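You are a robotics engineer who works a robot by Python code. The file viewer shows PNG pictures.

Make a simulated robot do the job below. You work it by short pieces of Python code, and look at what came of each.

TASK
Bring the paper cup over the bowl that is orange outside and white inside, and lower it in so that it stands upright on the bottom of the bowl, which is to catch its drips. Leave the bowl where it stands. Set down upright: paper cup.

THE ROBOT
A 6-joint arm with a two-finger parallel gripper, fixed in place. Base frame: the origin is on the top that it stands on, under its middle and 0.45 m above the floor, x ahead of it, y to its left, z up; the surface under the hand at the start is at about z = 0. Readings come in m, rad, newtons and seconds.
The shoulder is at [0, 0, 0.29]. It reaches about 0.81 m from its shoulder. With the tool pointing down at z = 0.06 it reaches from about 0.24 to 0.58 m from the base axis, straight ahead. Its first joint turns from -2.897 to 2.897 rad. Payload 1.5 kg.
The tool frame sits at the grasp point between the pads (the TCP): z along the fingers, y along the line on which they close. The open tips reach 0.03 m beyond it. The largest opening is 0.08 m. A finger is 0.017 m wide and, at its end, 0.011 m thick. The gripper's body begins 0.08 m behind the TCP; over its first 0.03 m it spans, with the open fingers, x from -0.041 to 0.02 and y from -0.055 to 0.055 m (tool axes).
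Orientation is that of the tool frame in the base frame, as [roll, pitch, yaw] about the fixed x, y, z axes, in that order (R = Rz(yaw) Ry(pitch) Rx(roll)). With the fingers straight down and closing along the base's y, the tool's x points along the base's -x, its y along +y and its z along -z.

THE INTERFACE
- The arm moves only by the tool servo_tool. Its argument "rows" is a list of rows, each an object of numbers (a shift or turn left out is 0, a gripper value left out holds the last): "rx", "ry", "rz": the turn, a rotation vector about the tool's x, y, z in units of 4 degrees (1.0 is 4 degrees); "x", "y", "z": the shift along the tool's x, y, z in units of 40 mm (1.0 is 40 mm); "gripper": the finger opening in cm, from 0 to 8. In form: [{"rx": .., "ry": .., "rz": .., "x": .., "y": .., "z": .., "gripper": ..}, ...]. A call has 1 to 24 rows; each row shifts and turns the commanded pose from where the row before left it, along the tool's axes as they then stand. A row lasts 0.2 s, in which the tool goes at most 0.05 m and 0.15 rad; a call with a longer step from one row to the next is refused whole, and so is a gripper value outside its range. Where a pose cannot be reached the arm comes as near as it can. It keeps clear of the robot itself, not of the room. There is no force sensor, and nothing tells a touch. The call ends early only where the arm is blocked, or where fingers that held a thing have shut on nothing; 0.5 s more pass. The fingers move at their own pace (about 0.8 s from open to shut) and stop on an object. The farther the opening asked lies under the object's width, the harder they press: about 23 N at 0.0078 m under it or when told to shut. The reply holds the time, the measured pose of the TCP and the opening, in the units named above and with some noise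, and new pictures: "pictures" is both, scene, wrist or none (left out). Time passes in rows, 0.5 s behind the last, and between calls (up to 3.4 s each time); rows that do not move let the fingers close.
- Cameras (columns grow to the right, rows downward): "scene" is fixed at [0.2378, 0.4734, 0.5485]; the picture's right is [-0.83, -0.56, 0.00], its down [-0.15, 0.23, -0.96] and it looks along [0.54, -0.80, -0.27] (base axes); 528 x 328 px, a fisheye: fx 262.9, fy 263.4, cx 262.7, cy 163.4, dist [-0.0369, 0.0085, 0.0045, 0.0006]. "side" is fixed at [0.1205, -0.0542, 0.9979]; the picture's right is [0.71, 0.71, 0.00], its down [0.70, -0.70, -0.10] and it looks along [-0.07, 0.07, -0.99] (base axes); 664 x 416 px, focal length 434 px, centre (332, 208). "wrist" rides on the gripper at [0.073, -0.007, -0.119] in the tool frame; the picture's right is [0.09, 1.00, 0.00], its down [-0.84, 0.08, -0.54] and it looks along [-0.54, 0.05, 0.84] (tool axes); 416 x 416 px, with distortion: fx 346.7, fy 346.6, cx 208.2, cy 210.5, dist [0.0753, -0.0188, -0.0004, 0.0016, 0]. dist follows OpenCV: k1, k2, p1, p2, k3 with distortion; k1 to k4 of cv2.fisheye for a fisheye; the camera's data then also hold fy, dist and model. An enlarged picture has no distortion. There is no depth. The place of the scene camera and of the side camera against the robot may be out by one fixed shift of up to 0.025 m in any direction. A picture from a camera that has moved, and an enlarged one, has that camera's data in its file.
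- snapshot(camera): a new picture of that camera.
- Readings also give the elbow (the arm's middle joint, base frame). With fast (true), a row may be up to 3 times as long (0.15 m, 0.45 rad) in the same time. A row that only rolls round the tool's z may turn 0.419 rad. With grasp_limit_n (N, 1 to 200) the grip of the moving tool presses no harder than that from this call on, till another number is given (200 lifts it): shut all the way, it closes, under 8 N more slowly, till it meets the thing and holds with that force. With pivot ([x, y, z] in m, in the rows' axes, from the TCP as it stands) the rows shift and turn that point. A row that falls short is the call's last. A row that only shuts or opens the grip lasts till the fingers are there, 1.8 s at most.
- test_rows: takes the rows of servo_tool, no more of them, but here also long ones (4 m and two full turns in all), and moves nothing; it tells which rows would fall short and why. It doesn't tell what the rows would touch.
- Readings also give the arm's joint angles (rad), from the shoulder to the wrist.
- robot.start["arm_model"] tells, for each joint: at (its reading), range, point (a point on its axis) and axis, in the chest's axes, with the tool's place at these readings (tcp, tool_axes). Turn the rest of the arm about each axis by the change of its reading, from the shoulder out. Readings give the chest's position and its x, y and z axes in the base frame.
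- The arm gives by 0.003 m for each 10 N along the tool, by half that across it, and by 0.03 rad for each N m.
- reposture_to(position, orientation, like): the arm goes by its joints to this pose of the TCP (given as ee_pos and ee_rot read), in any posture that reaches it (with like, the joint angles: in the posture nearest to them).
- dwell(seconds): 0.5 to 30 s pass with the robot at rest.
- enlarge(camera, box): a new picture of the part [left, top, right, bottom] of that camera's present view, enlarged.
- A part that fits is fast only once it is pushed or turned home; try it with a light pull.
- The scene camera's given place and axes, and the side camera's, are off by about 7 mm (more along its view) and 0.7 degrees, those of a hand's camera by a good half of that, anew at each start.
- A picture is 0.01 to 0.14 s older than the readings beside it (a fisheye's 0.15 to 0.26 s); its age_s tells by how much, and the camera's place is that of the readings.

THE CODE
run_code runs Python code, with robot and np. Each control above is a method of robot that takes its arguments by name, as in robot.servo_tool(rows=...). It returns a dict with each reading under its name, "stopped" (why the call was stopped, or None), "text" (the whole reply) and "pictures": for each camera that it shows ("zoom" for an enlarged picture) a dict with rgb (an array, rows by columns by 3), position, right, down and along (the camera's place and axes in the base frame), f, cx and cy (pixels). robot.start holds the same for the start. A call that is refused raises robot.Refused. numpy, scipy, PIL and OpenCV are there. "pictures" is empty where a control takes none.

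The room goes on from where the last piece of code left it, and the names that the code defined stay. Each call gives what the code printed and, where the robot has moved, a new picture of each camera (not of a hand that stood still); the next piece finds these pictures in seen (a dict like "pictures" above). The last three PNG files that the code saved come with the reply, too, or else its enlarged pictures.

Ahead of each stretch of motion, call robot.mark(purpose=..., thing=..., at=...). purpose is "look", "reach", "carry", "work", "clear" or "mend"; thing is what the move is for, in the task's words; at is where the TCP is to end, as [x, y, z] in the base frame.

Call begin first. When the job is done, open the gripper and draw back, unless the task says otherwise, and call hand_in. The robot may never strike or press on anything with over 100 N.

Request:
begin()

```text
The code runs in /workdir/runs/start0.
time_s: 0.0
ee_pos: [0.3448, 0.1293, 0.2032]
ee_rot: [3.141, 0.0, 3.141]
finger_gap: 0.0803
joint angles: [-0.358, 0.318, 0.0, 1.868, -0.304, 1.121, 0.052]
elbow: [0.1147, 0.0417, 0.5662]
chest position: [0.0006, 0.0005, 0.29]
chest axes: [[1.0, 0.0, 0.0], [0.0, 1.0, 0.0], [0.0, 0.0, 1.0]]
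at 0 s; pictures: scene, wrist, side
```

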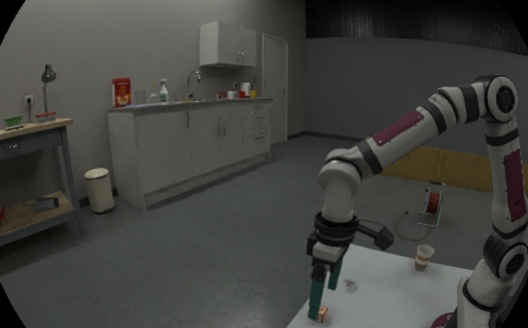

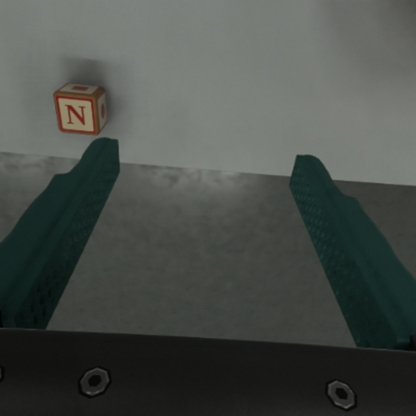

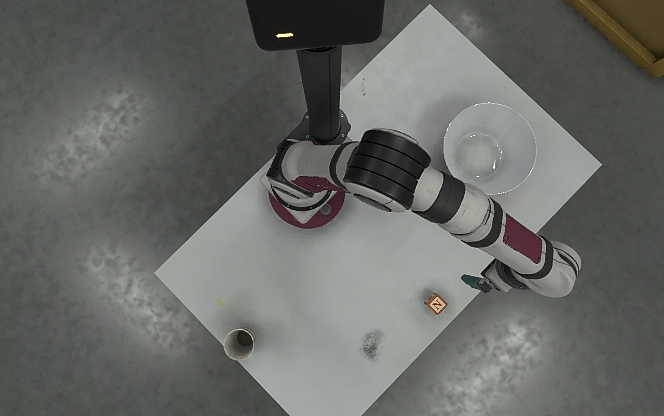

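```python
import pprint
s=robot.start
print(s.keys())
for k,v in s.items():
    if k not in('pictures',): 
        print(k); pprint.pprint(v)
for c,p in s['pictures'].items():
    print(c,{k:v for k,v in p.items() if k!='rgb'})
from PIL import Image
z1=robot.enlarge(camera='side',box=[420,85,560,215])
z2=robot.enlarge(camera='side',box=[200,305,280,385])
z3=robot.enlarge(camera='scene',box=[395,230,455,290])
for z in (z1,z2,z3):
    p=z['pictures']['zoom'];print(p['rgb'].shape,{k:v for k,v in p.items() if k!='rgb'})
```

```text
dict_keys(['stopped', 'text', 'time_s', 'ee_pos', 'ee_rot', 'finger_gap', 'joint angles', 'elbow', 'chest position', 'chest axes', 'pictures', 'arm_model'])
stopped
None
text
('time_s: 0.0\n'
 'ee_pos: [0.3448, 0.1293, 0.2032]\n'
 'ee_rot: [3.141, 0.0, 3.141]\n'
 'finger_gap: 0.0803\n'
 'joint angles: [-0.358, 0.318, 0.0, 1.868, -0.304, 1.121, 0.052]\n'
 'elbow: [0.1147, 0.0417, 0.5662]\n'
 'chest position: [0.0006, 0.0005, 0.29]\n'
 'chest axes: [[1.0, 0.0, 0.0], [0.0, 1.0, 0.0], [0.0, 0.0, 1.0]]')
time_s
0.0
ee_pos
[0.3448, 0.1293, 0.2032]
ee_rot
[3.141, 0.0, 3.141]
finger_gap
0.0803
joint angles
[-0.358, 0.318, 0.0, 1.868, -0.304, 1.121, 0.052]
elbow
[0.1147, 0.0417, 0.5662]
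chest position
[0.0006, 0.0005, 0.29]
chest axes
[[1.0, 0.0, 0.0], [0.0, 1.0, 0.0], [0.0, 0.0, 1.0]]
arm_model
{'at': [-0.35709, 0.31765, 0.0, 1.8675, -0.30334, 1.12033, 0.05236],
 'axis': [[0.0, 0.0, -1.0],
          [-0.3496, 0.9369, 0.0],
          [0.0, 0.0, 0.0],
          [-0.3496, 0.9369, 0.0],
          [0.7656, 0.2856, -0.5764],
          [-0.0456, 0.865, -0.4997],
          [0.0001, 0.0006, -1.0]],
 'point': [[0.0, 0.0, -0.1],
           [0.0, 0.0, 0.0],
           [0.0263, 0.0098, 0.0855],
           [0.1145, 0.0427, 0.2757],
           [0.1993, 0.0744, 0.2485],
           [0.3451, 0.1287, 0.1388],
           [0.3451, 0.1288, 0.0688]],
 'range': [[-2.86234, 2.86234],
           [-1.46608, 2.05949],
           [0.0, 0.0],
           [0.03491, 2.56563],
           [-2.86234, 2.86234],
           [-2.86234, 2.86234],
           [-3.00197, 3.00197]],
 'slides': [False, False, False, False, False, False, False],
 'tcp': [0.3451, 0.1289, -0.0862],
 'tool_axes': [[-1.0, -0.0004, -0.0001],
               [-0.0004, 1.0, 0.0006],
               [0.0001, 0.0006, -1.0]]}
scene {'position': array([0.2378, 0.4734, 0.5485]), 'right': array([-0.8307, -0.5568,  0.    ]), 'down': array([-0.151 ,  0.2253, -0.9625]), 'along': array([ 0.5359, -0.7995, -0.2712]), 'f': 262.9, 'cx': 262.7, 'cy': 163.4, 'fy': 263.4, 'dist': array([-0.0369,  0.0085,  0.0045,  0.0006]), 'model': 'fisheye', 'age_s': 0.174}
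wrist {'position': array([0.2713, 0.1219, 0.3218]), 'right': array([-9.230e-02,  9.957e-01,  3.000e-04]), 'down': array([0.8372, 0.0774, 0.5413]), 'along': array([ 0.5389,  0.0501, -0.8408]), 'f': 346.7, 'cx': 208.2, 'cy': 210.5, 'fy': 346.6, 'dist': array([ 0.0753, -0.0188, -0.0004,  0.0016,  0.    ]), 'model': 'radial', 'age_s': 0.021}
side {'position': array([ 0.1205, -0.0542,  0.9979]), 'right': array([0.7071, 0.7071, 0.    ]), 'down': array([ 0.7036, -0.7036, -0.0994]), 'along': array([-0.0703,  0.0703, -0.995 ]), 'f': 433.6, 'cx': 332.0, 'cy': 208.0, 'age_s': 0.044}
(416, 664, 3) {'position': array([ 0.1205, -0.0542,  0.9979]), 'right': array([0.7071, 0.7071, 0.    ]), 'down': array([ 0.7036, -0.7036, -0.0994]), 'along': array([-0.0703,  0.0703, -0.995 ]), 'f': 1387.6, 'cx': -173.6, 'cy': 393.6, 'age_s': 0.044}
(416, 664, 3) {'position': array([ 0.1205, -0.0542,  0.9979]), 'right': array([0.7071, 0.7071, 0.    ]), 'down': array([ 0.7036, -0.7036, -0.0994]), 'along': array([-0.0703,  0.0703, -0.995 ]), 'f': 2254.9, 'cx': 810.4, 'cy': -504.4, 'age_s': 0.044}
(528, 528, 3) {'position': array([0.2378, 0.4734, 0.5485]), 'right': array([-0.8307, -0.5568,  0.    ]), 'down': array([-0.151 ,  0.2253, -0.9625]), 'along': array([ 0.5359, -0.7995, -0.2712]), 'f': 1124.9, 'cx': -643.7, 'cy': -282.7, 'age_s': 0.174}
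at 0 s; pictures: 002_zoom.png, 003_zoom.png, 004_zoom.png
```

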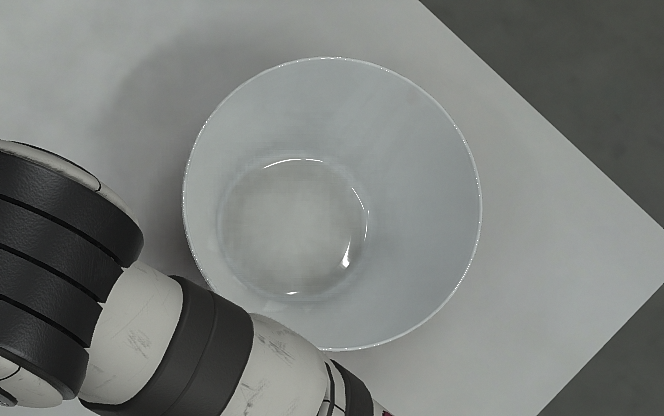

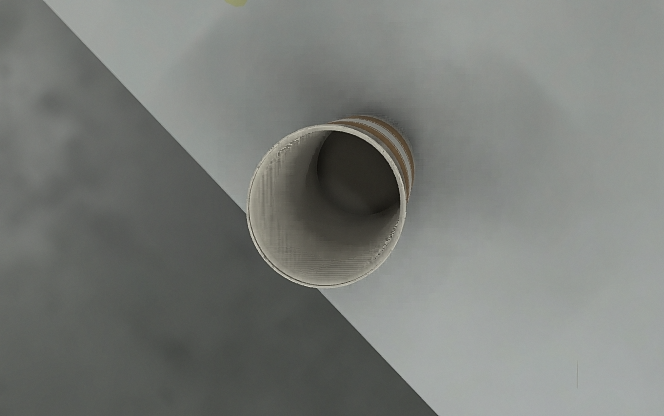

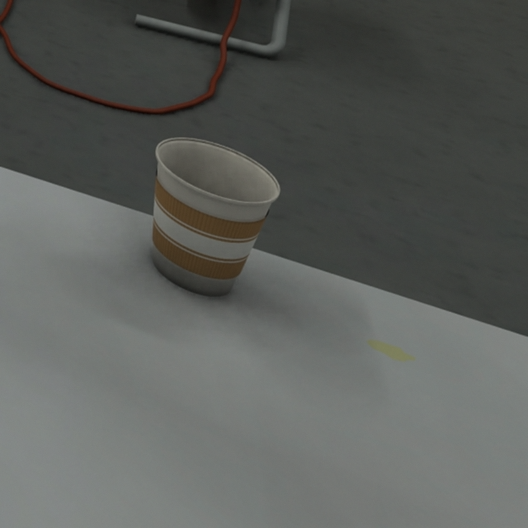

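```python
import cv2
from scipy.spatial.transform import Rotation as Rot
def ray(p,u,v):
    m=p.get('model')
    K=np.array([[p['f'],0,p['cx']],[0,p.get('fy',p['f']),p['cy']],[0,0,1.]])
    pt=np.array([[[u,v]]],float)
    if m=='fisheye': x,y=cv2.fisheye.undistortPoints(pt,K,np.array(p['dist']))[0,0]
    elif m=='radial': x,y=cv2.undistortPoints(pt,K,np.array(p['dist']))[0,0]
    else: x,y=(u-p['cx'])/p['f'],(v-p['cy'])/p['f']
    d=x*np.array(p['right'])+y*np.array(p['down'])+np.array(p['along'])
    return np.array(p['position']),d/np.linalg.norm(d)
def onz(p,u,v,z=0):
    o,d=ray(p,u,v); return o+d*(z-o[2])/d[2]
def proj(p,P):
    P=np.atleast_2d(P)-np.array(p['position'])
    C=np.stack([P@np.array(p['right']),P@np.array(p['down']),P@np.array(p['along'])],1)
    K=np.array([[p['f'],0,p['cx']],[0,p.get('fy',p['f']),p['cy']],[0,0,1.]])
    m=p.get('model')
    if m=='fisheye': return cv2.fisheye.projectPoints(C[:,None,:].copy(),np.zeros(3),np.zeros(3),K,np.array(p['dist']))[0][:,0]
    return cv2.projectPoints(C.copy(),np.zeros(3),np.zeros(3),K,np.array(p['dist']) if m=='radial' else np.zeros(5))[0][:,0]
def tri(rs):
    A=np.zeros((3,3));b=np.zeros(3)
    for o,d in rs:
        M=np.eye(3)-np.outer(d,d);A+=M;b+=M@o
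    X=np.linalg.solve(A,b)
    return X,[np.linalg.norm(np.cross(X-o,d)) for o,d in rs]
np.set_printoptions(precision=4,suppress=True)
P1,P2,P3=[z['pictures']['zoom'] for z in (z1,z2,z3)]
side=s['pictures']['side'];scene=s['pictures']['scene'];wr=s['pictures']['wrist']
print('cup rim centre',tri([ray(P2,327,206),ray(P3,217,172)]))
print('cup base',onz(P2,360,167),onz(P3,194,270))
print('bowl bottom',onz(P1,293,226,0.005))
for z in (0.06,0.08,.1,.12,.14): print(z,onz(P1,332,203,z),np.linalg.norm(onz(P1,183,203,z)-onz(P1,482,203,z)))
print('corners',[onz(side,*c) for c in [(430,4),(602,164),(155,273)]])
print('block',onz(side,436,304,.03),tri([ray(side,436,304),ray(wr,76,114)]))
print('base',onz(side,307,196,0.0), 'pole',onz(side,325,128,0.0))
a=robot.enlarge(camera='scene',box=[280,200,528,328])
b=robot.enlarge(camera='side',box=[230,0,620,330])
Image.fromarray(a['pictures']['zoom']['rgb']).save('a.png')
Image.fromarray(b['pictures']['zoom']['rgb']).save('b.png')
```

```text
cup rim centre (array([ 0.1225, -0.3244,  0.0838]), [np.float64(0.0022361620343822183), np.float64(0.0022361620343821927)])
cup base [ 0.1185 -0.3273  0.    ] [ 0.1221 -0.34    0.    ]
bowl bottom [0.2038 0.3428 0.005 ]
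0.06 [0.2072 0.3516 0.06  ] 0.2059381960008657
0.08 [0.2053 0.3429 0.08  ] 0.20154672151529446
0.1 [0.2035 0.3343 0.1   ] 0.19715524702972315
0.12 [0.2016 0.3256 0.12  ] 0.1927637725441519
0.14 [0.1998 0.317  0.14  ] 0.18837229805858058
corners [array([-0.1337,  0.5363,  0.    ]), array([0.423 , 0.5355, 0.    ]), array([-0.13  , -0.3742,  0.    ])]
block [0.3633 0.0259 0.03  ] (array([0.3629, 0.0254, 0.0469]), [np.float64(0.0038421174195665897), np.float64(0.003842117419566565)])
base [-0.0108 -0.0049  0.    ] pole [-0.0956  0.1386  0.    ]
at 0 s; pictures: a.png, b.png
```

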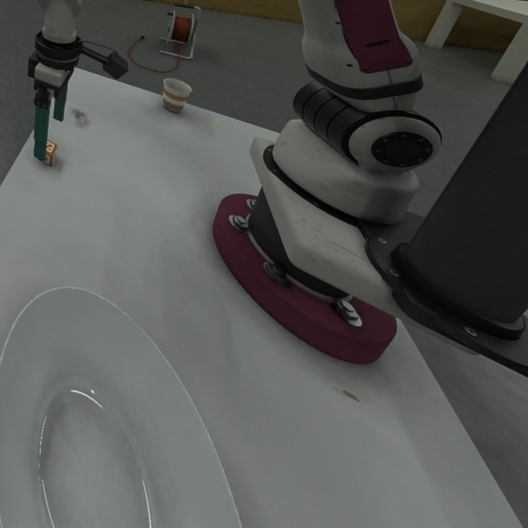

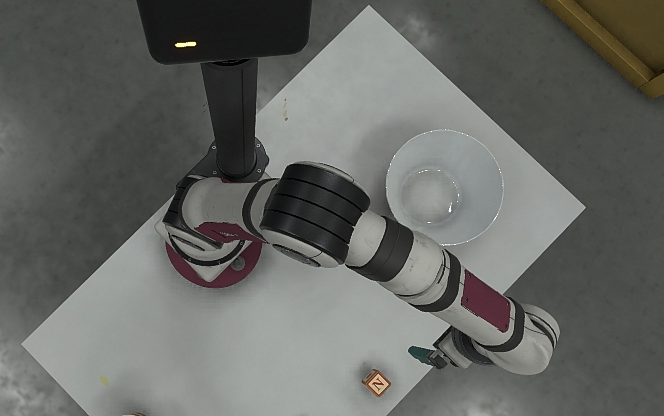

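```python
from scipy.optimize import least_squares
A=a['pictures']['zoom']
def circ(c,r,n=200):
    t=np.linspace(0,2*np.pi,n,endpoint=False);return np.c_[c[0]+r*np.cos(t),c[1]+r*np.sin(t),np.full(n,c[2])]
def fitc(p,pts,z):
    Q=np.array([onz(p,u,v,z)[:2] for u,v in pts])
    r=least_squares(lambda x:np.linalg.norm(Q-x[:2],axis=1)-x[2],[*Q.mean(0),0.05])
    return r.x,np.abs(r.fun).max()
bowl_side=[(330,57),(183,200),(482,205),(335,350),(225,100),(437,100),(440,307),(205,278)]
bowl_sc=[(68,287),(25,306),(0,360),(120,311),(165,365),(207,440),(241,526)]
bot_side=[(300,159),(368,212),(292,293),(265,167),(355,187)]
bot_sc=[(75,390),(52,410),(39,470),(45,520),(140,465),(149,520),(93,392)]
for z in (0.06,.07,0.08,.09,.1,.11,.12): print(z,fitc(P1,bowl_side,z),fitc(A,bowl_sc,z))
for z in (0.0,.01,.02): print(z,fitc(P1,bot_side,z),fitc(A,bot_sc,z))
cup_side=[(247,212),(326,124),(406,200),(325,288),(270,148),(382,146),(384,262),(270,266)]
cup_sc=[(155,151),(185,137),(235,151),(280,190),(250,206),(200,192),(170,172)]
for z in (0.07,.075,.08,.085,.09): print(z,fitc(P2,cup_side,z),fitc(P3,cup_sc,z))
print('cup base',fitc(P3,[(153,262),(165,279),(190,291),(215,295),(232,288)],0))
def big(p,box,k,name):
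    im=Image.fromarray(p['rgb']).crop(box); im=im.resize((im.width*k,im.height*k),Image.BICUBIC); im.save(name)
big(P3,(130,120,300,310),5,'a.png')
g1=robot.enlarge(camera='side',box=[445,250,525,310])['pictures']['zoom']
g2=robot.enlarge(camera='scene',box=[295,255,355,325])['pictures']['zoom']
def mark(p,pts,name,k=1,cols=None):
    im=cv2.resize(p['rgb'].copy(),None,fx=k,fy=k,interpolation=cv2.INTER_CUBIC)
    for u,v in proj(p,pts):
        if abs(u)<5000 and abs(v)<5000: cv2.circle(im,(int(round((u+.5)*k-.5)),int(round((v+.5)*k-.5))),1,(255,0,0),-1)
    Image.fromarray(im).save(name)
tcp=np.array(s['ee_pos'])
tips=np.array([tcp+[dx,dy,-0.03] for dx in(-.0085,.0085) for dy in(-.051,-.04,.04,.051)])
mark(g1,tips,'b.png',2);mark(g2,tips,'c.png',2)
```

```text
0.06 (array([0.2068, 0.3525, 0.1029]), np.float64(0.0011481891868177496)) (array([0.2083, 0.3178, 0.105 ]), np.float64(0.0022042200744230994))
0.07 (array([0.2059, 0.3481, 0.1018]), np.float64(0.0011359470580083048)) (array([0.2089, 0.3209, 0.1028]), np.float64(0.0021590978617527234))
0.08 (array([0.205 , 0.3438, 0.1007]), np.float64(0.0011237049292851797)) (array([0.2095, 0.3241, 0.1007]), np.float64(0.002113975649940286))
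0.09 (array([0.2041, 0.3395, 0.0996]), np.float64(0.0011114628012806604)) (array([0.2101, 0.3273, 0.0985]), np.float64(0.0020688534379040557))
0.1 (array([0.2032, 0.3351, 0.0985]), np.float64(0.0010992206730353615)) (array([0.2107, 0.3305, 0.0964]), np.float64(0.0020237312251847606))
0.11 (array([0.2022, 0.3308, 0.0974]), np.float64(0.001086978544503736)) (array([0.2113, 0.3337, 0.0942]), np.float64(0.0019786090129074313))
0.12 (array([0.2013, 0.3264, 0.0963]), np.float64(0.0010747364160385159)) (array([0.2119, 0.3369, 0.0921]), np.float64(0.0019334868011545436))
0.0 (array([0.2083, 0.3488, 0.0504]), np.float64(0.00032021808030627263)) (array([0.2078, 0.3226, 0.0518]), np.float64(0.0029035448508141284))
0.01 (array([0.2074, 0.3448, 0.0498]), np.float64(0.00031700916081285613)) (array([0.2083, 0.3253, 0.0508]), np.float64(0.00285060875229054))
0.02 (array([0.2065, 0.3408, 0.0493]), np.float64(0.00031380024128330186)) (array([0.2089, 0.3281, 0.0499]), np.float64(0.002797672652950431))
0.07 (array([ 0.12  , -0.3282,  0.0321]), np.float64(0.00026180598823661444)) (array([ 0.1214, -0.3511,  0.0329]), np.float64(0.0013469017372099226))
0.075 (array([ 0.12  , -0.3268,  0.0319]), np.float64(0.000260395243542412)) (array([ 0.1226, -0.3425,  0.0326]), np.float64(0.0013328275278737395))
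0.08 (array([ 0.12  , -0.3253,  0.0317]), np.float64(0.0002589844988210577)) (array([ 0.1238, -0.3338,  0.0322]), np.float64(0.0013187533187754598))
0.085 (array([ 0.12  , -0.3238,  0.0316]), np.float64(0.00025757375412086697)) (array([ 0.125 , -0.3252,  0.0319]), np.float64(0.001304679109449071))
0.09 (array([ 0.12  , -0.3223,  0.0314]), np.float64(0.0002561630094309805)) (array([ 0.1263, -0.3166,  0.0315]), np.float64(0.0012906049002035062))
cup base (array([ 0.1241, -0.3375,  0.0213]), np.float64(0.0011522686757404754))
at 0 s; pictures: a.png, b.png, c.png
```

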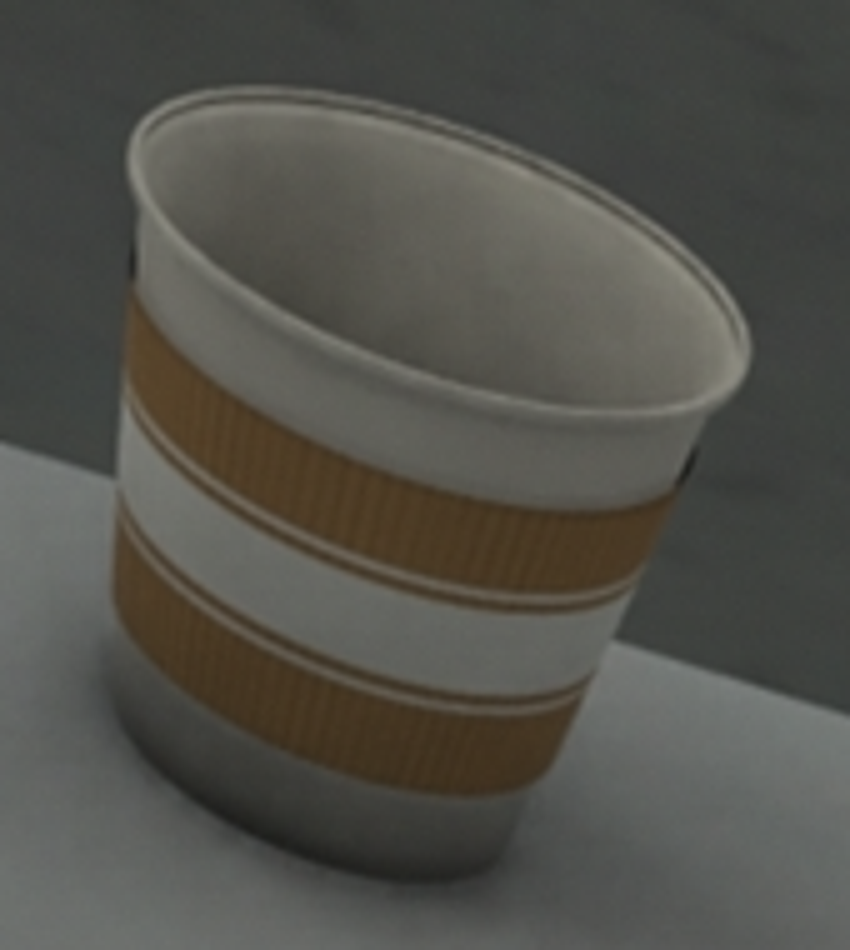

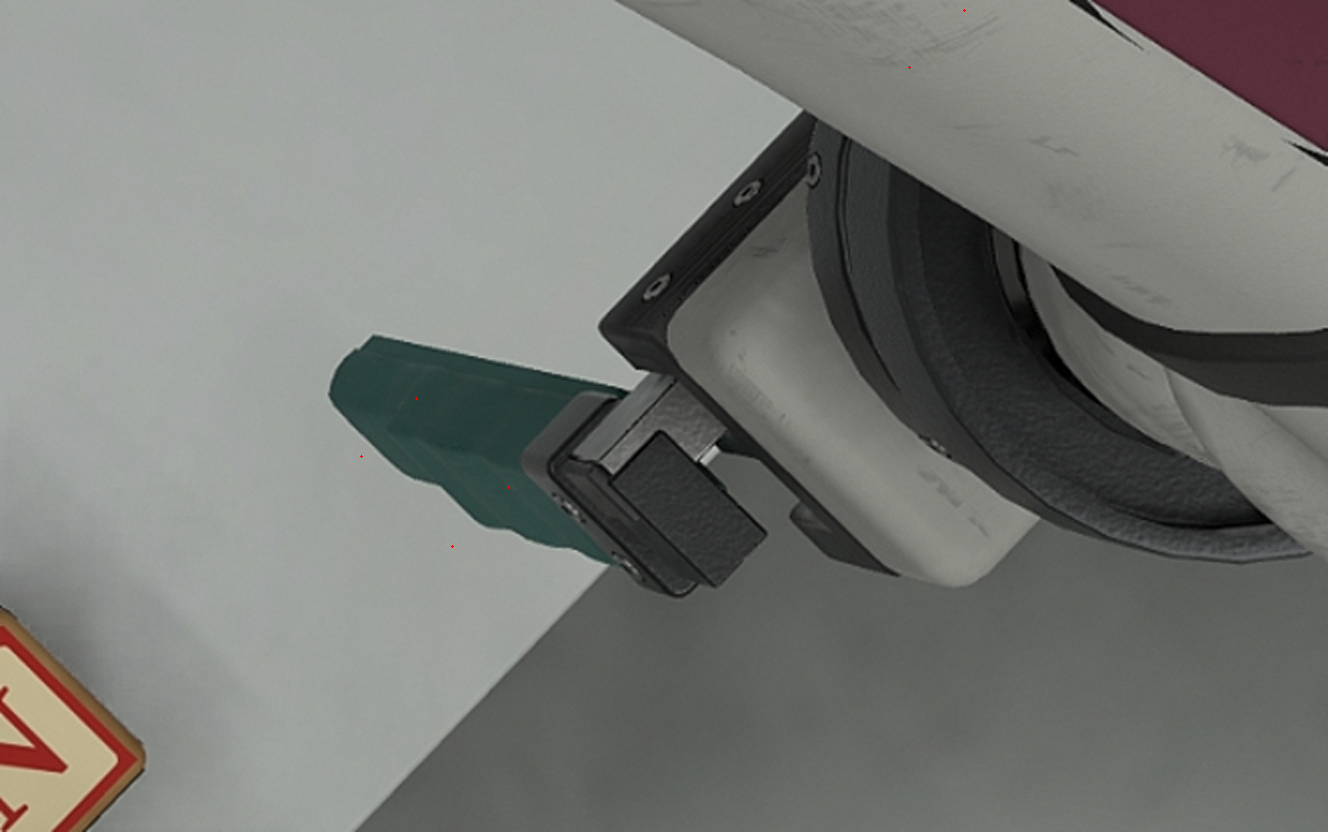

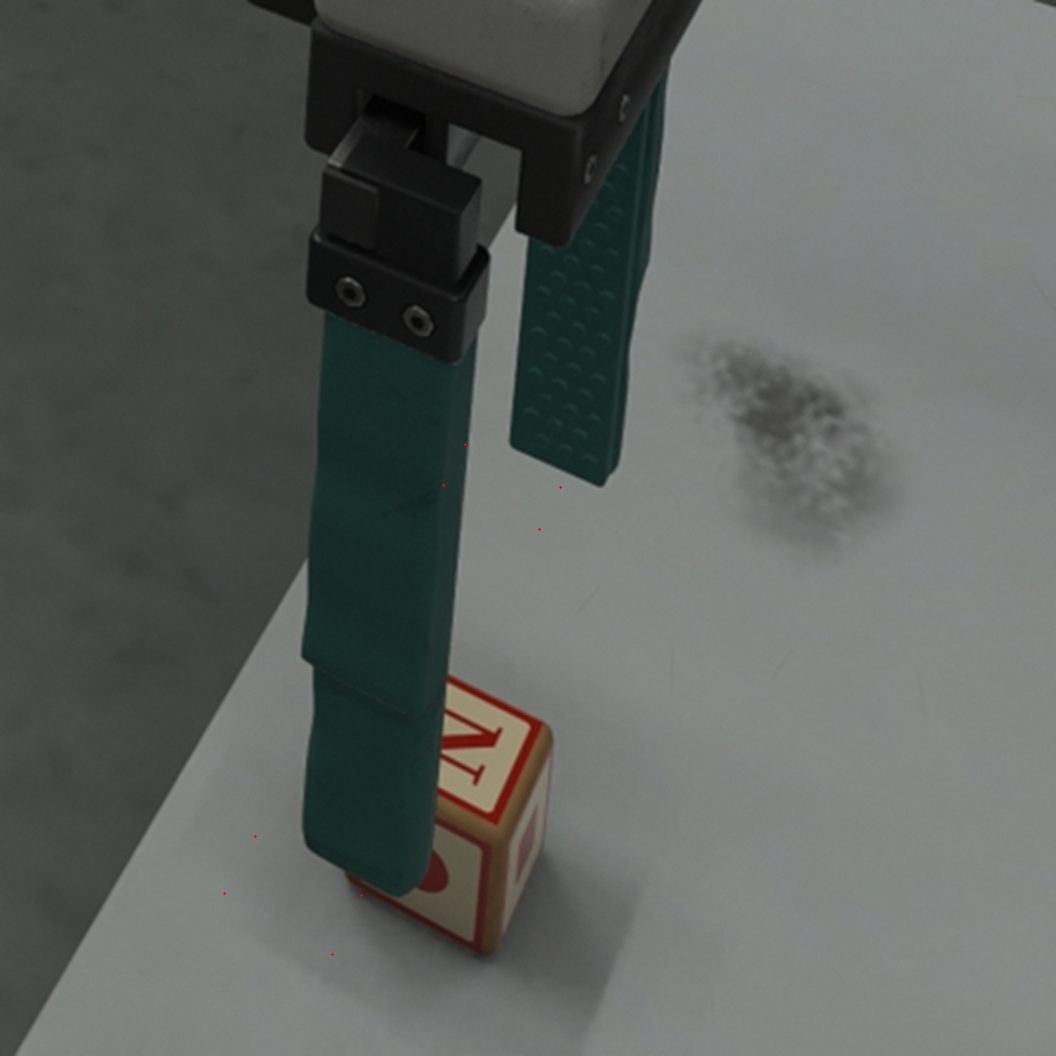

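```python
def Rdown(phi): return Rot.from_euler('z',phi)*Rot.from_matrix(np.diag([-1.,1,-1]))
def mkrows(st,poses,grips=None):
    p=np.array(st['ee_pos']);R=Rot.from_euler('xyz',st['ee_rot']);rows=[]
    for i,(q,Q) in enumerate(poses):
        d=R.inv().apply(np.array(q)-p)/0.04; w=np.degrees((R.inv()*Q).as_rotvec())/4
        row=dict(x=float(d[0]),y=float(d[1]),z=float(d[2]),rx=float(w[0]),ry=float(w[1]),rz=float(w[2]))
        if grips is not None and grips[i] is not None: row['gripper']=float(grips[i])
        rows.append(row);p=np.array(q);R=Q
    return rows
sm=lambda t:t*t*(3-2*t)
p0=np.array(s['ee_pos']);goal=np.array([0.131,-0.322,0.145])
a0,a1=np.arctan2(p0[1],p0[0]),np.arctan2(goal[1],goal[0]);r0,r1=np.hypot(*p0[:2]),np.hypot(*goal[:2])
phi_c=np.radians(-70)
N=17;poses=[]
for i in range(1,N+1):
    t=sm(i/N);aa=a0+(a1-a0)*t;r=r0+(r1-r0)*t-0.04*4*t*(1-t)
    poses.append(([r*np.cos(aa),r*np.sin(aa),p0[2]+(goal[2]-p0[2])*t*t],Rdown(phi_c*t)))
rows=mkrows(s,poses)
print(max(np.linalg.norm([r['x'],r['y'],r['z']])*.04 for r in rows))
t=robot.test_rows(rows=rows);print(t['text'])
```

```text
0.04359117645657897
every row is in reach
at 0 s; pictures: scene, wrist, side
```

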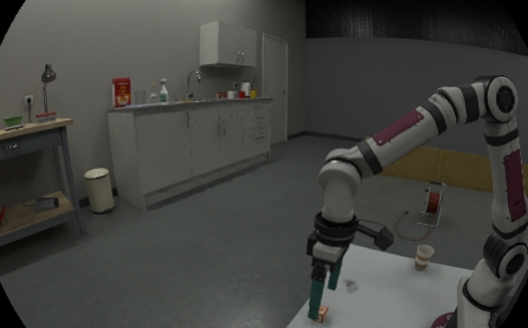

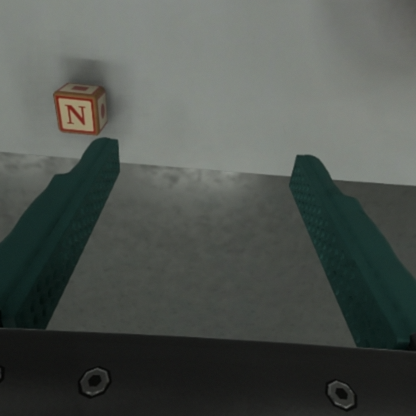

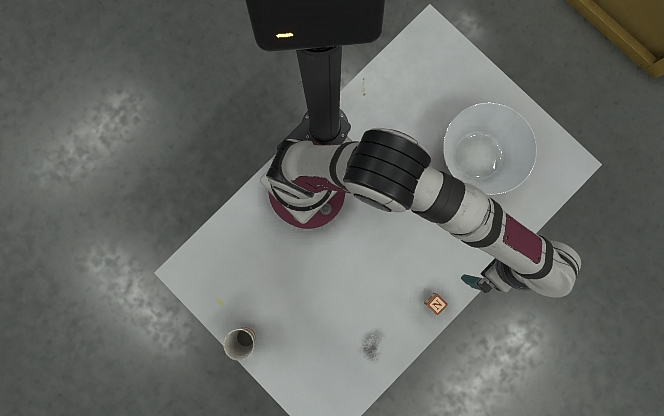

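```python
robot.mark(purpose='reach',thing='paper cup',at=[0.131,-0.322,0.07])
s1=robot.servo_tool(rows=rows)
print(s1['text'])
```

```text
time_s: 3.8
ee_pos: [0.1321, -0.3218, 0.1456]
ee_rot: [3.137, 0.002, 1.92]
finger_gap: 0.0803
joint angles: [1.185, 0.377, 0.0, 2.028, -0.216, 0.855, -0.194]
elbow: [0.0537, -0.1228, 0.5605]
joints allow a turn about the tool's z of: [3.142, -2.793]
chest position: [0.0006, 0.0005, 0.29]
chest axes: [[1.0, 0.0, 0.0], [0.0, 1.0, 0.0], [0.0, 0.0, 1.0]]
at 4 s; pictures: scene, wrist, side
```

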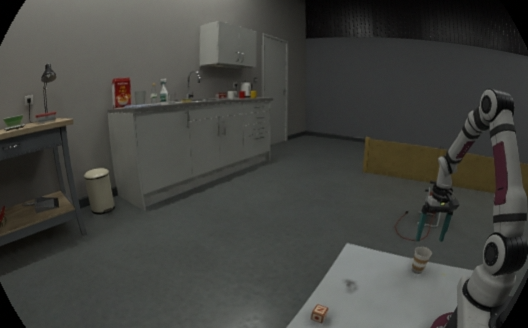

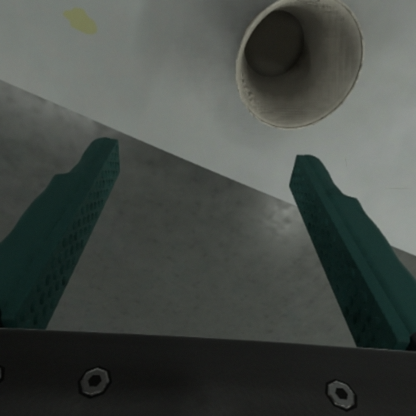

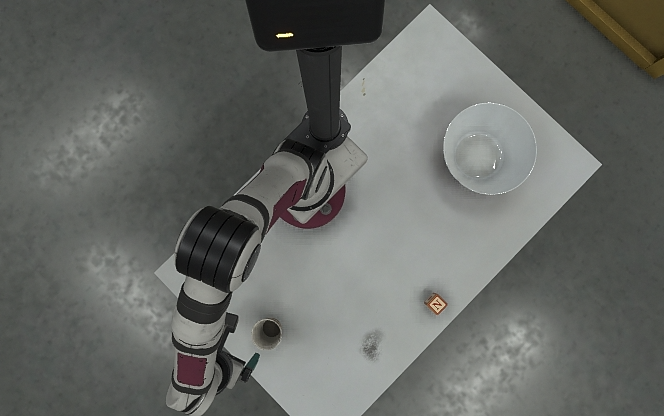

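```python
W=seen['wrist'];S=seen['side']
print({k:v for k,v in W.items() if k!='rgb'})
print(onz(S,267,333,.08))
Z1=robot.enlarge(camera='side',box=[222,300,302,380])['pictures']['zoom']
Z2=robot.enlarge(camera='scene',box=[395,220,460,285])['pictures']['zoom']
W2=robot.snapshot(camera='wrist')['pictures']['wrist']
big(Z1,(0,0,664,416),2,'a.png');big(Z2,(0,0,528,528),2,'b.png');big(W2,(0,0,416,208),3,'c.png')
```

```text
{'position': array([ 0.0996, -0.2569,  0.2654]), 'right': array([0.9038, 0.428 , 0.0043]), 'down': array([ 0.3567, -0.7587,  0.5451]), 'along': array([ 0.2366, -0.4911, -0.8383]), 'f': 346.7, 'cx': 208.2, 'cy': 210.5, 'fy': 346.6, 'dist': array([ 0.0753, -0.0188, -0.0004,  0.0016,  0.    ]), 'model': 'radial', 'age_s': 0.045}
[ 0.1443 -0.2681  0.08  ]
at 4 s; pictures: a.png, b.png, c.png
```

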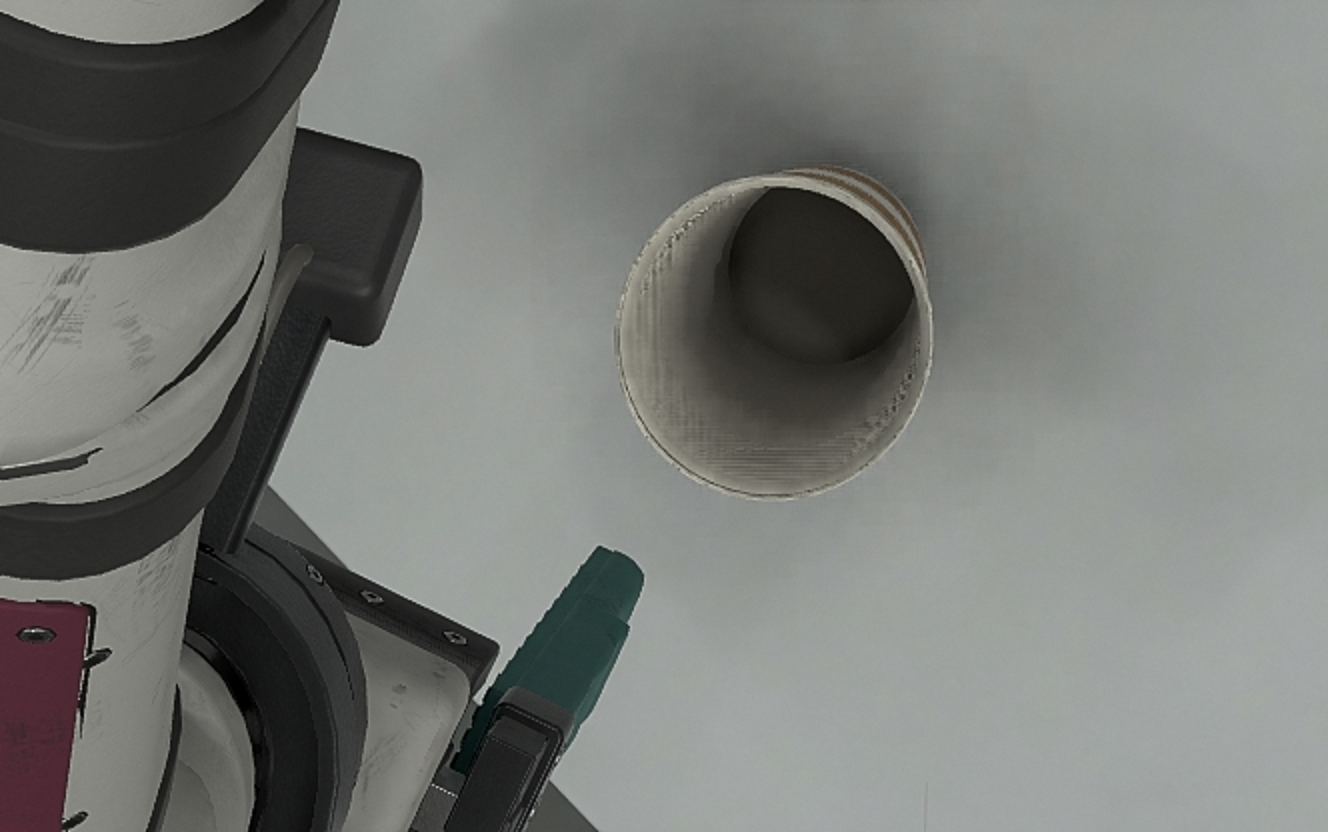

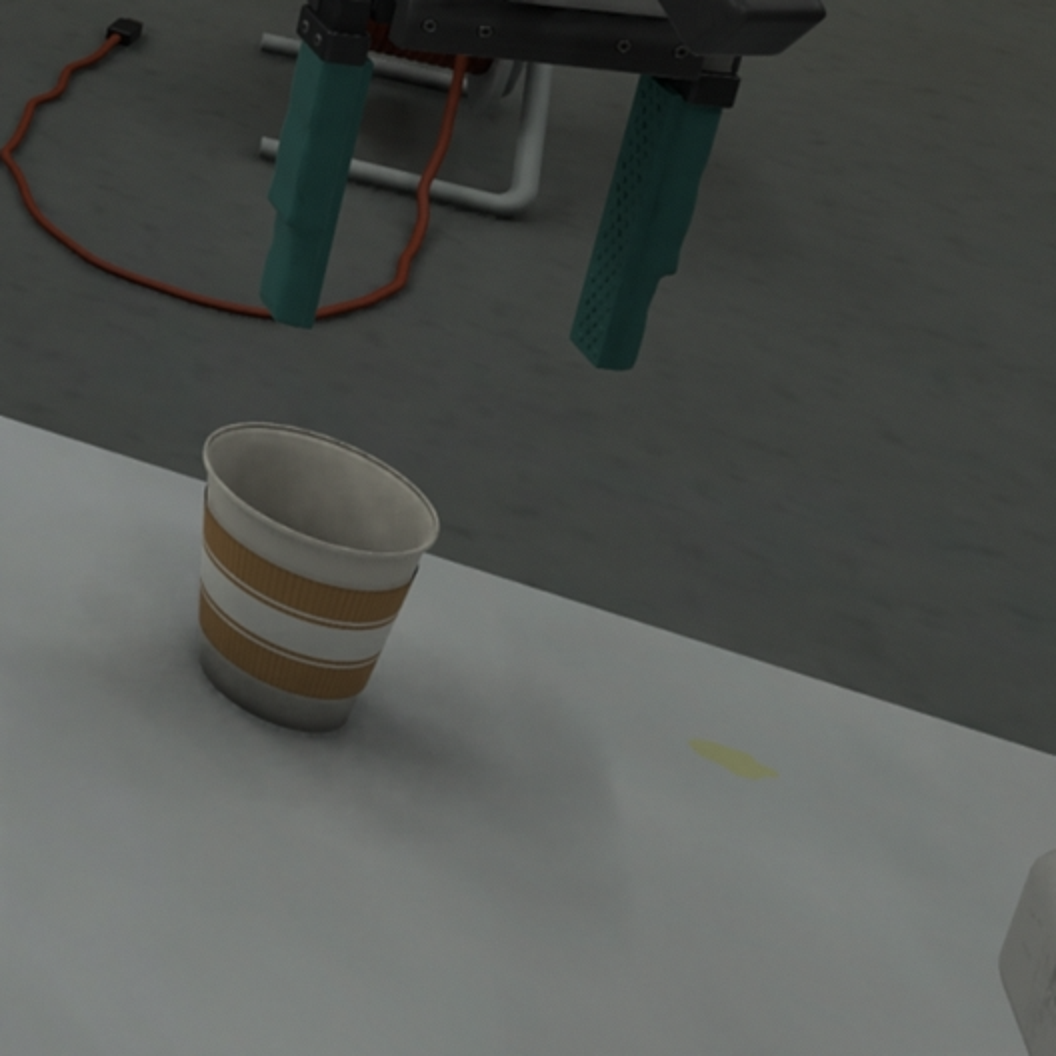

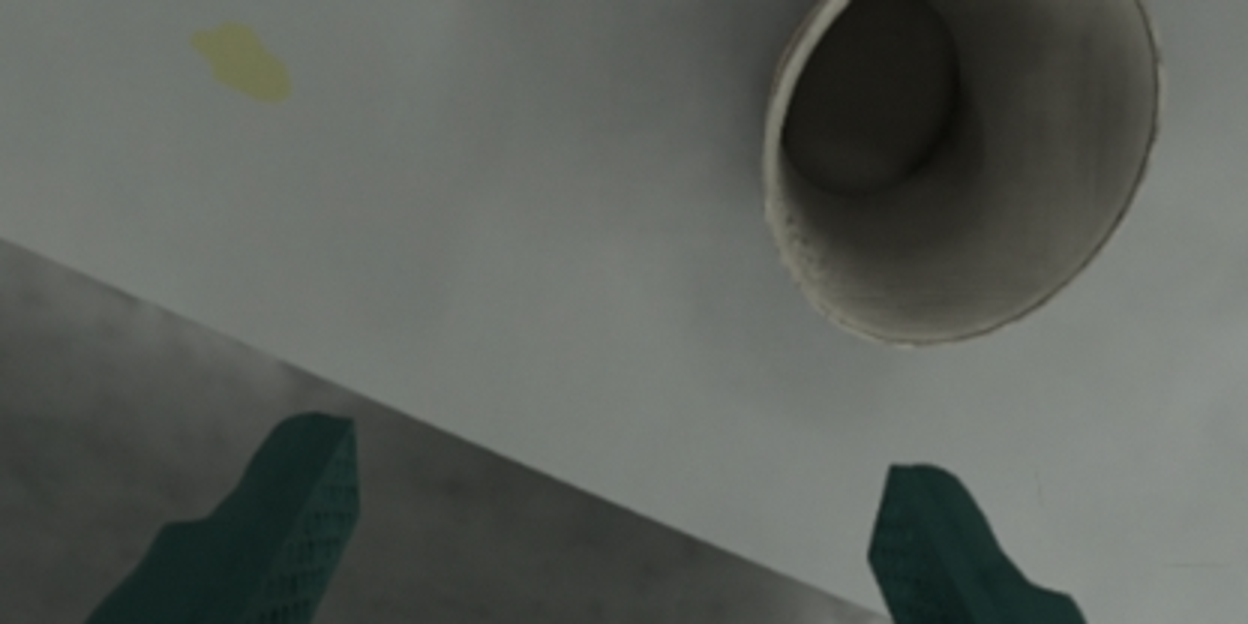

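```python
r_=robot.snapshot(camera='wrist');W3=r_['pictures']['wrist'];print(r_['text'])
print(np.abs(cv2.GaussianBlur(W3['rgb'],(5,5),0).astype(int)-cv2.GaussianBlur(W2['rgb'],(5,5),0)).max())
Z1=robot.enlarge(camera='side',box=[222,300,302,380])['pictures']['zoom']
Z2=robot.enlarge(camera='scene',box=[395,220,460,285])['pictures']['zoom']
big(Z1,(0,0,664,416),2,'a.png');big(Z2,(0,0,528,528),2,'b.png');big(W3,(0,0,416,208),3,'c.png')
```

```text
taken
11
at 4 s; pictures: a.png, b.png, c.png
```

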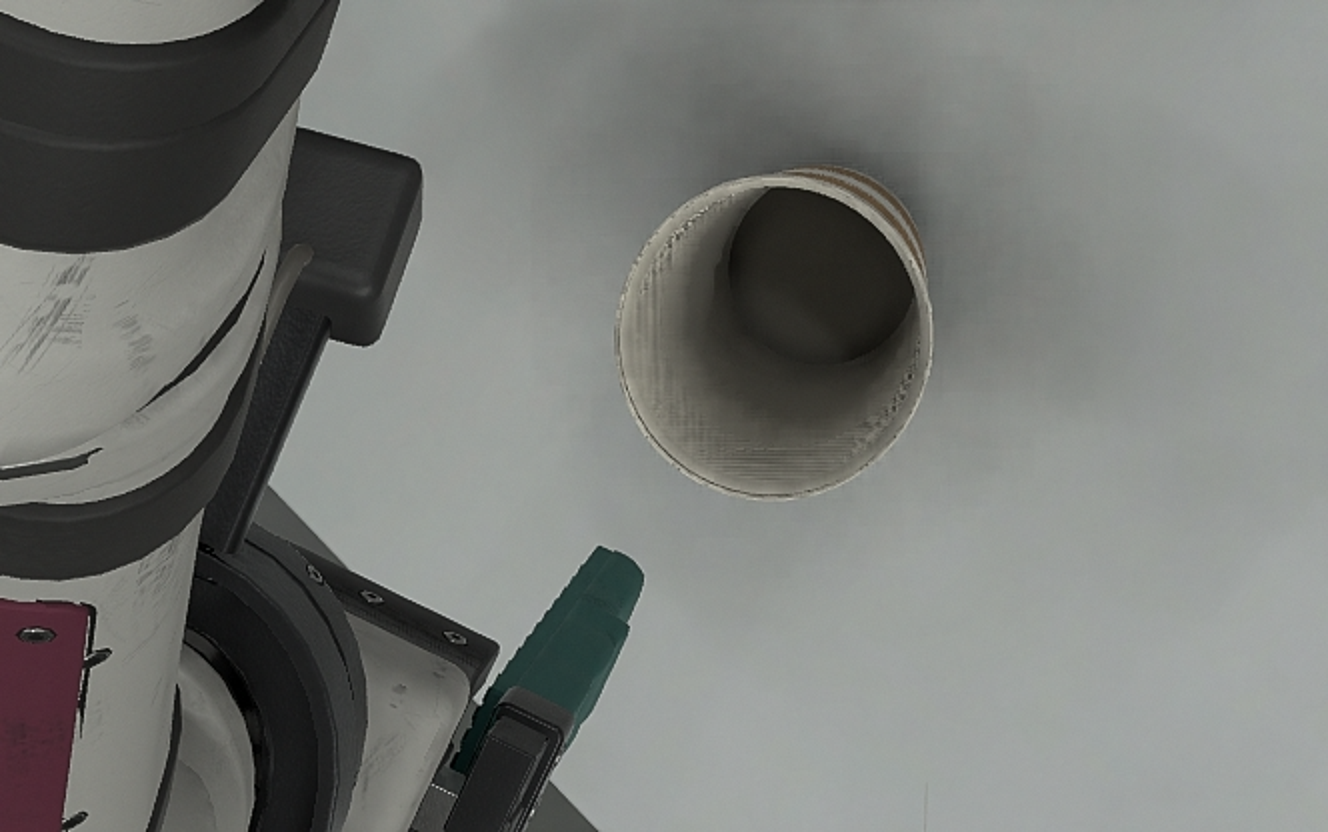

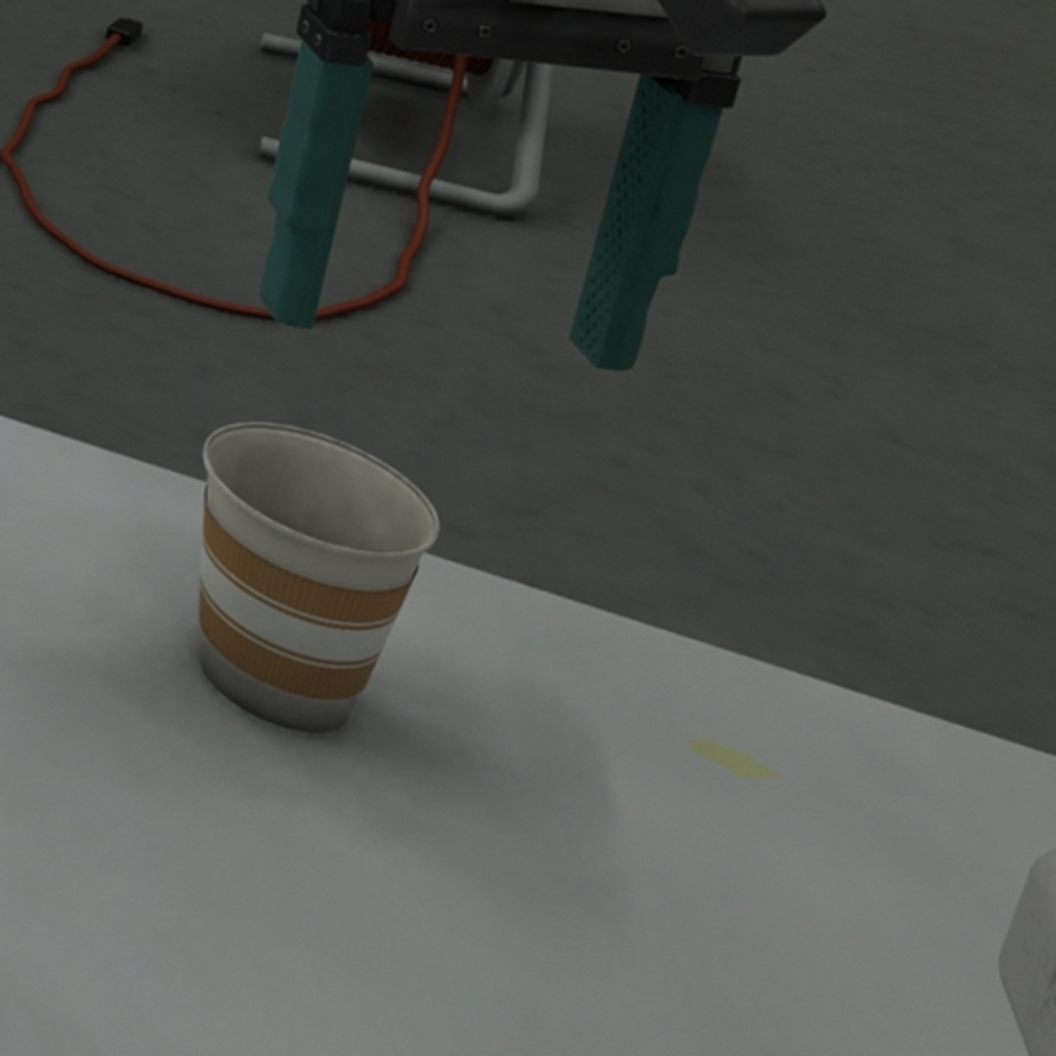

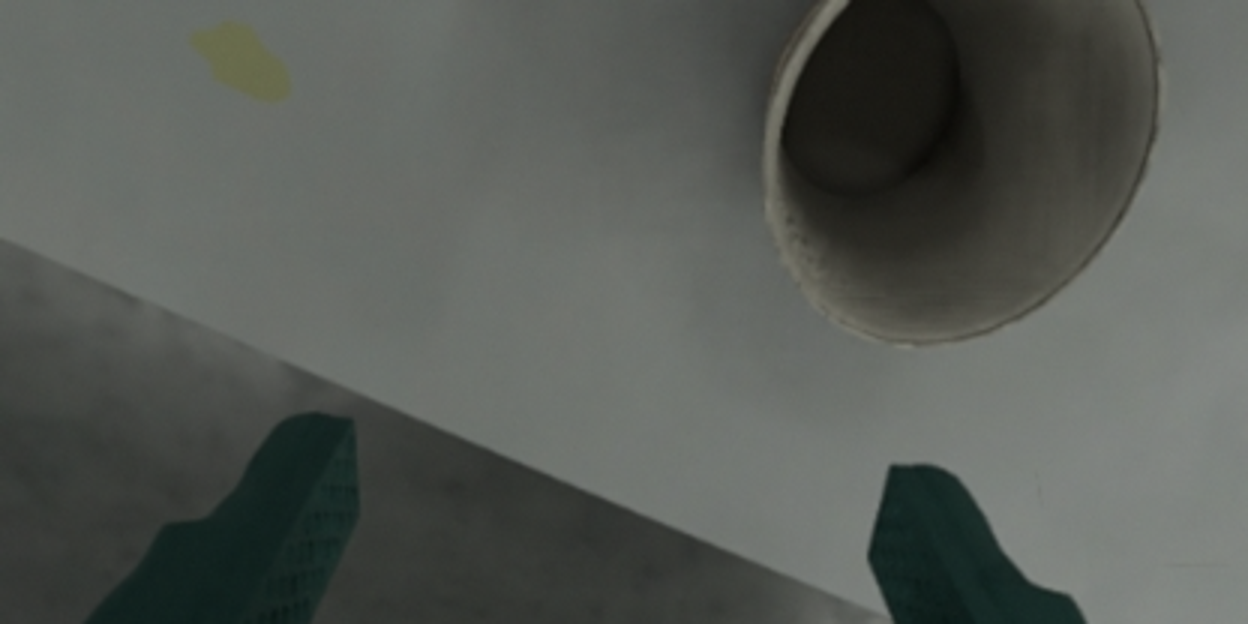

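```python
un=lambda pts,k:[((u+.5)/k-.5,(v+.5)/k-.5) for u,v in pts]
cw=un([(820,0),(785,55),(767,120),(764,190),(780,255),(820,313),(870,341),(915,348),(980,337),(1050,300),(1110,238),(1148,165),(1163,90),(1145,5)],3)
cs=un([(615,343),(775,175),(933,333),(775,501),(660,224),(886,218),(889,451),(662,457)],2)
cc=un([(202,452),(220,426),(260,421),(330,436),(400,474),(440,525),(415,554),(370,558),(300,541),(235,503)],2)
for z in (.07,.075,.08,.085,.09): print(z,fitc(W3,cw,z)[0],fitc(Z1,cs,z)[0],fitc(Z2,cc,z)[0])
def tool(st,q): return np.array(st['ee_pos'])+Rot.from_euler('xyz',st['ee_rot']).apply(q)
T=np.array([[dx,dy,.03] for dy in(-.04,.04) for dx in(.0085,-.0085)])
print('wrist',(proj(W3,tool(s1,T))+.5)*3)
print('side',(proj(Z1,tool(s1,T))+.5)*2, tool(s1,T[2]), onz(Z1,*un([(598,546)],2)[0],tool(s1,T[2])[2]))
print('scene',(proj(Z2,tool(s1,T))+.5)*2)
print('stain',onz(W3,81,20.5),onz(side,220.5,302.5),onz(Z2,366,380))
print({k:v for k,v in W3.items() if k!='rgb'})
```

```text
0.07 [ 0.1637 -0.2598  0.0329] [ 0.1518 -0.2613  0.0321] [ 0.1493 -0.2949  0.0334]
0.075 [ 0.162  -0.2598  0.032 ] [ 0.1517 -0.2602  0.032 ] [ 0.1502 -0.2869  0.033 ]
0.08 [ 0.1604 -0.2597  0.0312] [ 0.1515 -0.2591  0.0318] [ 0.1511 -0.2788  0.0327]
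0.085 [ 0.1588 -0.2596  0.0304] [ 0.1513 -0.258   0.0316] [ 0.1521 -0.2708  0.0323]
0.09 [ 0.1571 -0.2595  0.0295] [ 0.1512 -0.2569  0.0314] [ 0.153  -0.2628  0.032 ]
wrist [[375.2104 428.1921]
 [379.5883 528.2326]
 [894.393  473.6386]
 [869.7373 568.9488]]
side [[274.1555 405.144 ]
 [234.4239 488.0677]
 [650.7773 587.8083]
 [611.5619 671.4274]] [ 0.1669 -0.3001  0.1158] [ 0.1544 -0.3019  0.1158]
scene [[557.1267 380.1738]
 [529.6073 348.594 ]
 [279.8197 342.8917]
 [259.1757 312.9511]]
stain [ 0.0345 -0.3133  0.    ] [ 0.0235 -0.3142  0.    ] [ 0.0269 -0.3253  0.    ]
{'position': array([ 0.0998, -0.2567,  0.2654]), 'right': array([0.9037, 0.4283, 0.003 ]), 'down': array([ 0.3573, -0.758 ,  0.5456]), 'along': array([ 0.236, -0.492, -0.838]), 'f': 346.7, 'cx': 208.2, 'cy': 210.5, 'fy': 346.6, 'dist': array([ 0.0753, -0.0188, -0.0004,  0.0016,  0.    ]), 'model': 'radial', 'age_s': 0.045}
at 4 s; pictures: none, as the robot has not moved
```

```python
cup=np.array([0.164,-0.260])
p0=np.array(s1['ee_pos']);N=5;poses=[]
for i in range(1,N+1):
    t=sm(i/N);poses.append(([*(p0[:2]+(cup-p0[:2])*t),p0[2]+(0.121-p0[2])*(i/N)**1.5],Rdown(phi_c)))
robot.mark(purpose='reach',thing='paper cup',at=[0.164,-0.260,0.064])
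s2=robot.servo_tool(rows=mkrows(s1,poses));print(s2['text'])
```

```text
time_s: 5.5
ee_pos: [0.1647, -0.2608, 0.1215]
ee_rot: [-3.136, -0.002, 1.921]
finger_gap: 0.0803
joint angles: [1.005, 0.342, 0.0, 2.213, -0.185, 0.684, 0.047]
elbow: [0.0682, -0.1068, 0.5602]
joints allow a turn about the tool's z of: [2.967, -2.967]
chest position: [0.0006, 0.0005, 0.29]
chest axes: [[1.0, 0.0, 0.0], [0.0, 1.0, 0.0], [0.0, 0.0, 1.0]]
at 5 s; pictures: scene, wrist, side
```

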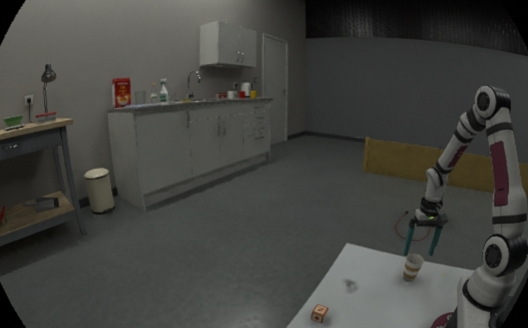

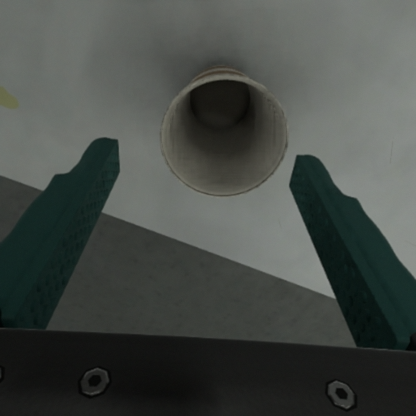

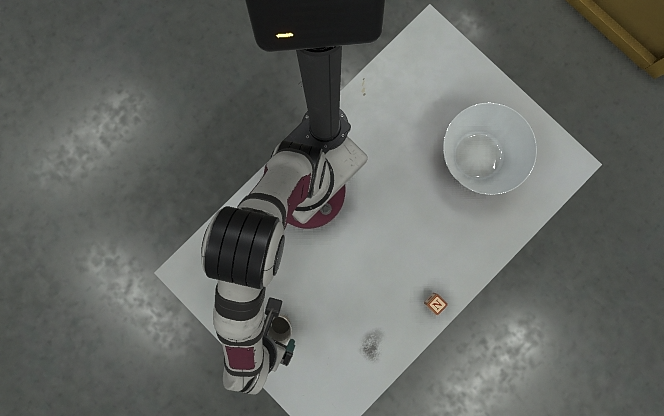

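```python
W4=robot.snapshot(camera='wrist')['pictures']['wrist']
print({k:v for k,v in W4.items() if k!='rgb'})
mark(W4,np.r_[circ([*cup,.075],.032,60),tool(s2,T)],'a.png',3)
Z3=robot.enlarge(camera='scene',box=[390,225,450,285])['pictures']['zoom']
mark(Z3,np.r_[circ([*cup,.075],.032,60),tool(s2,T)],'b.png',2)
Z4=robot.enlarge(camera='side',box=[222,300,302,380])['pictures']['zoom']
mark(Z4,np.r_[circ([*cup,.075],.032,60),tool(s2,T)],'c.png',2)
```

```text
{'position': array([ 0.133 , -0.1942,  0.2405]), 'right': array([ 0.9042,  0.427 , -0.0051]), 'down': array([ 0.362 , -0.7602,  0.5396]), 'along': array([ 0.2266, -0.4897, -0.8419]), 'f': 346.7, 'cx': 208.2, 'cy': 210.5, 'fy': 346.6, 'dist': array([ 0.0753, -0.0188, -0.0004,  0.0016,  0.    ]), 'model': 'radial', 'age_s': 0.044}
at 5 s; pictures: a.png, b.png, c.png
```

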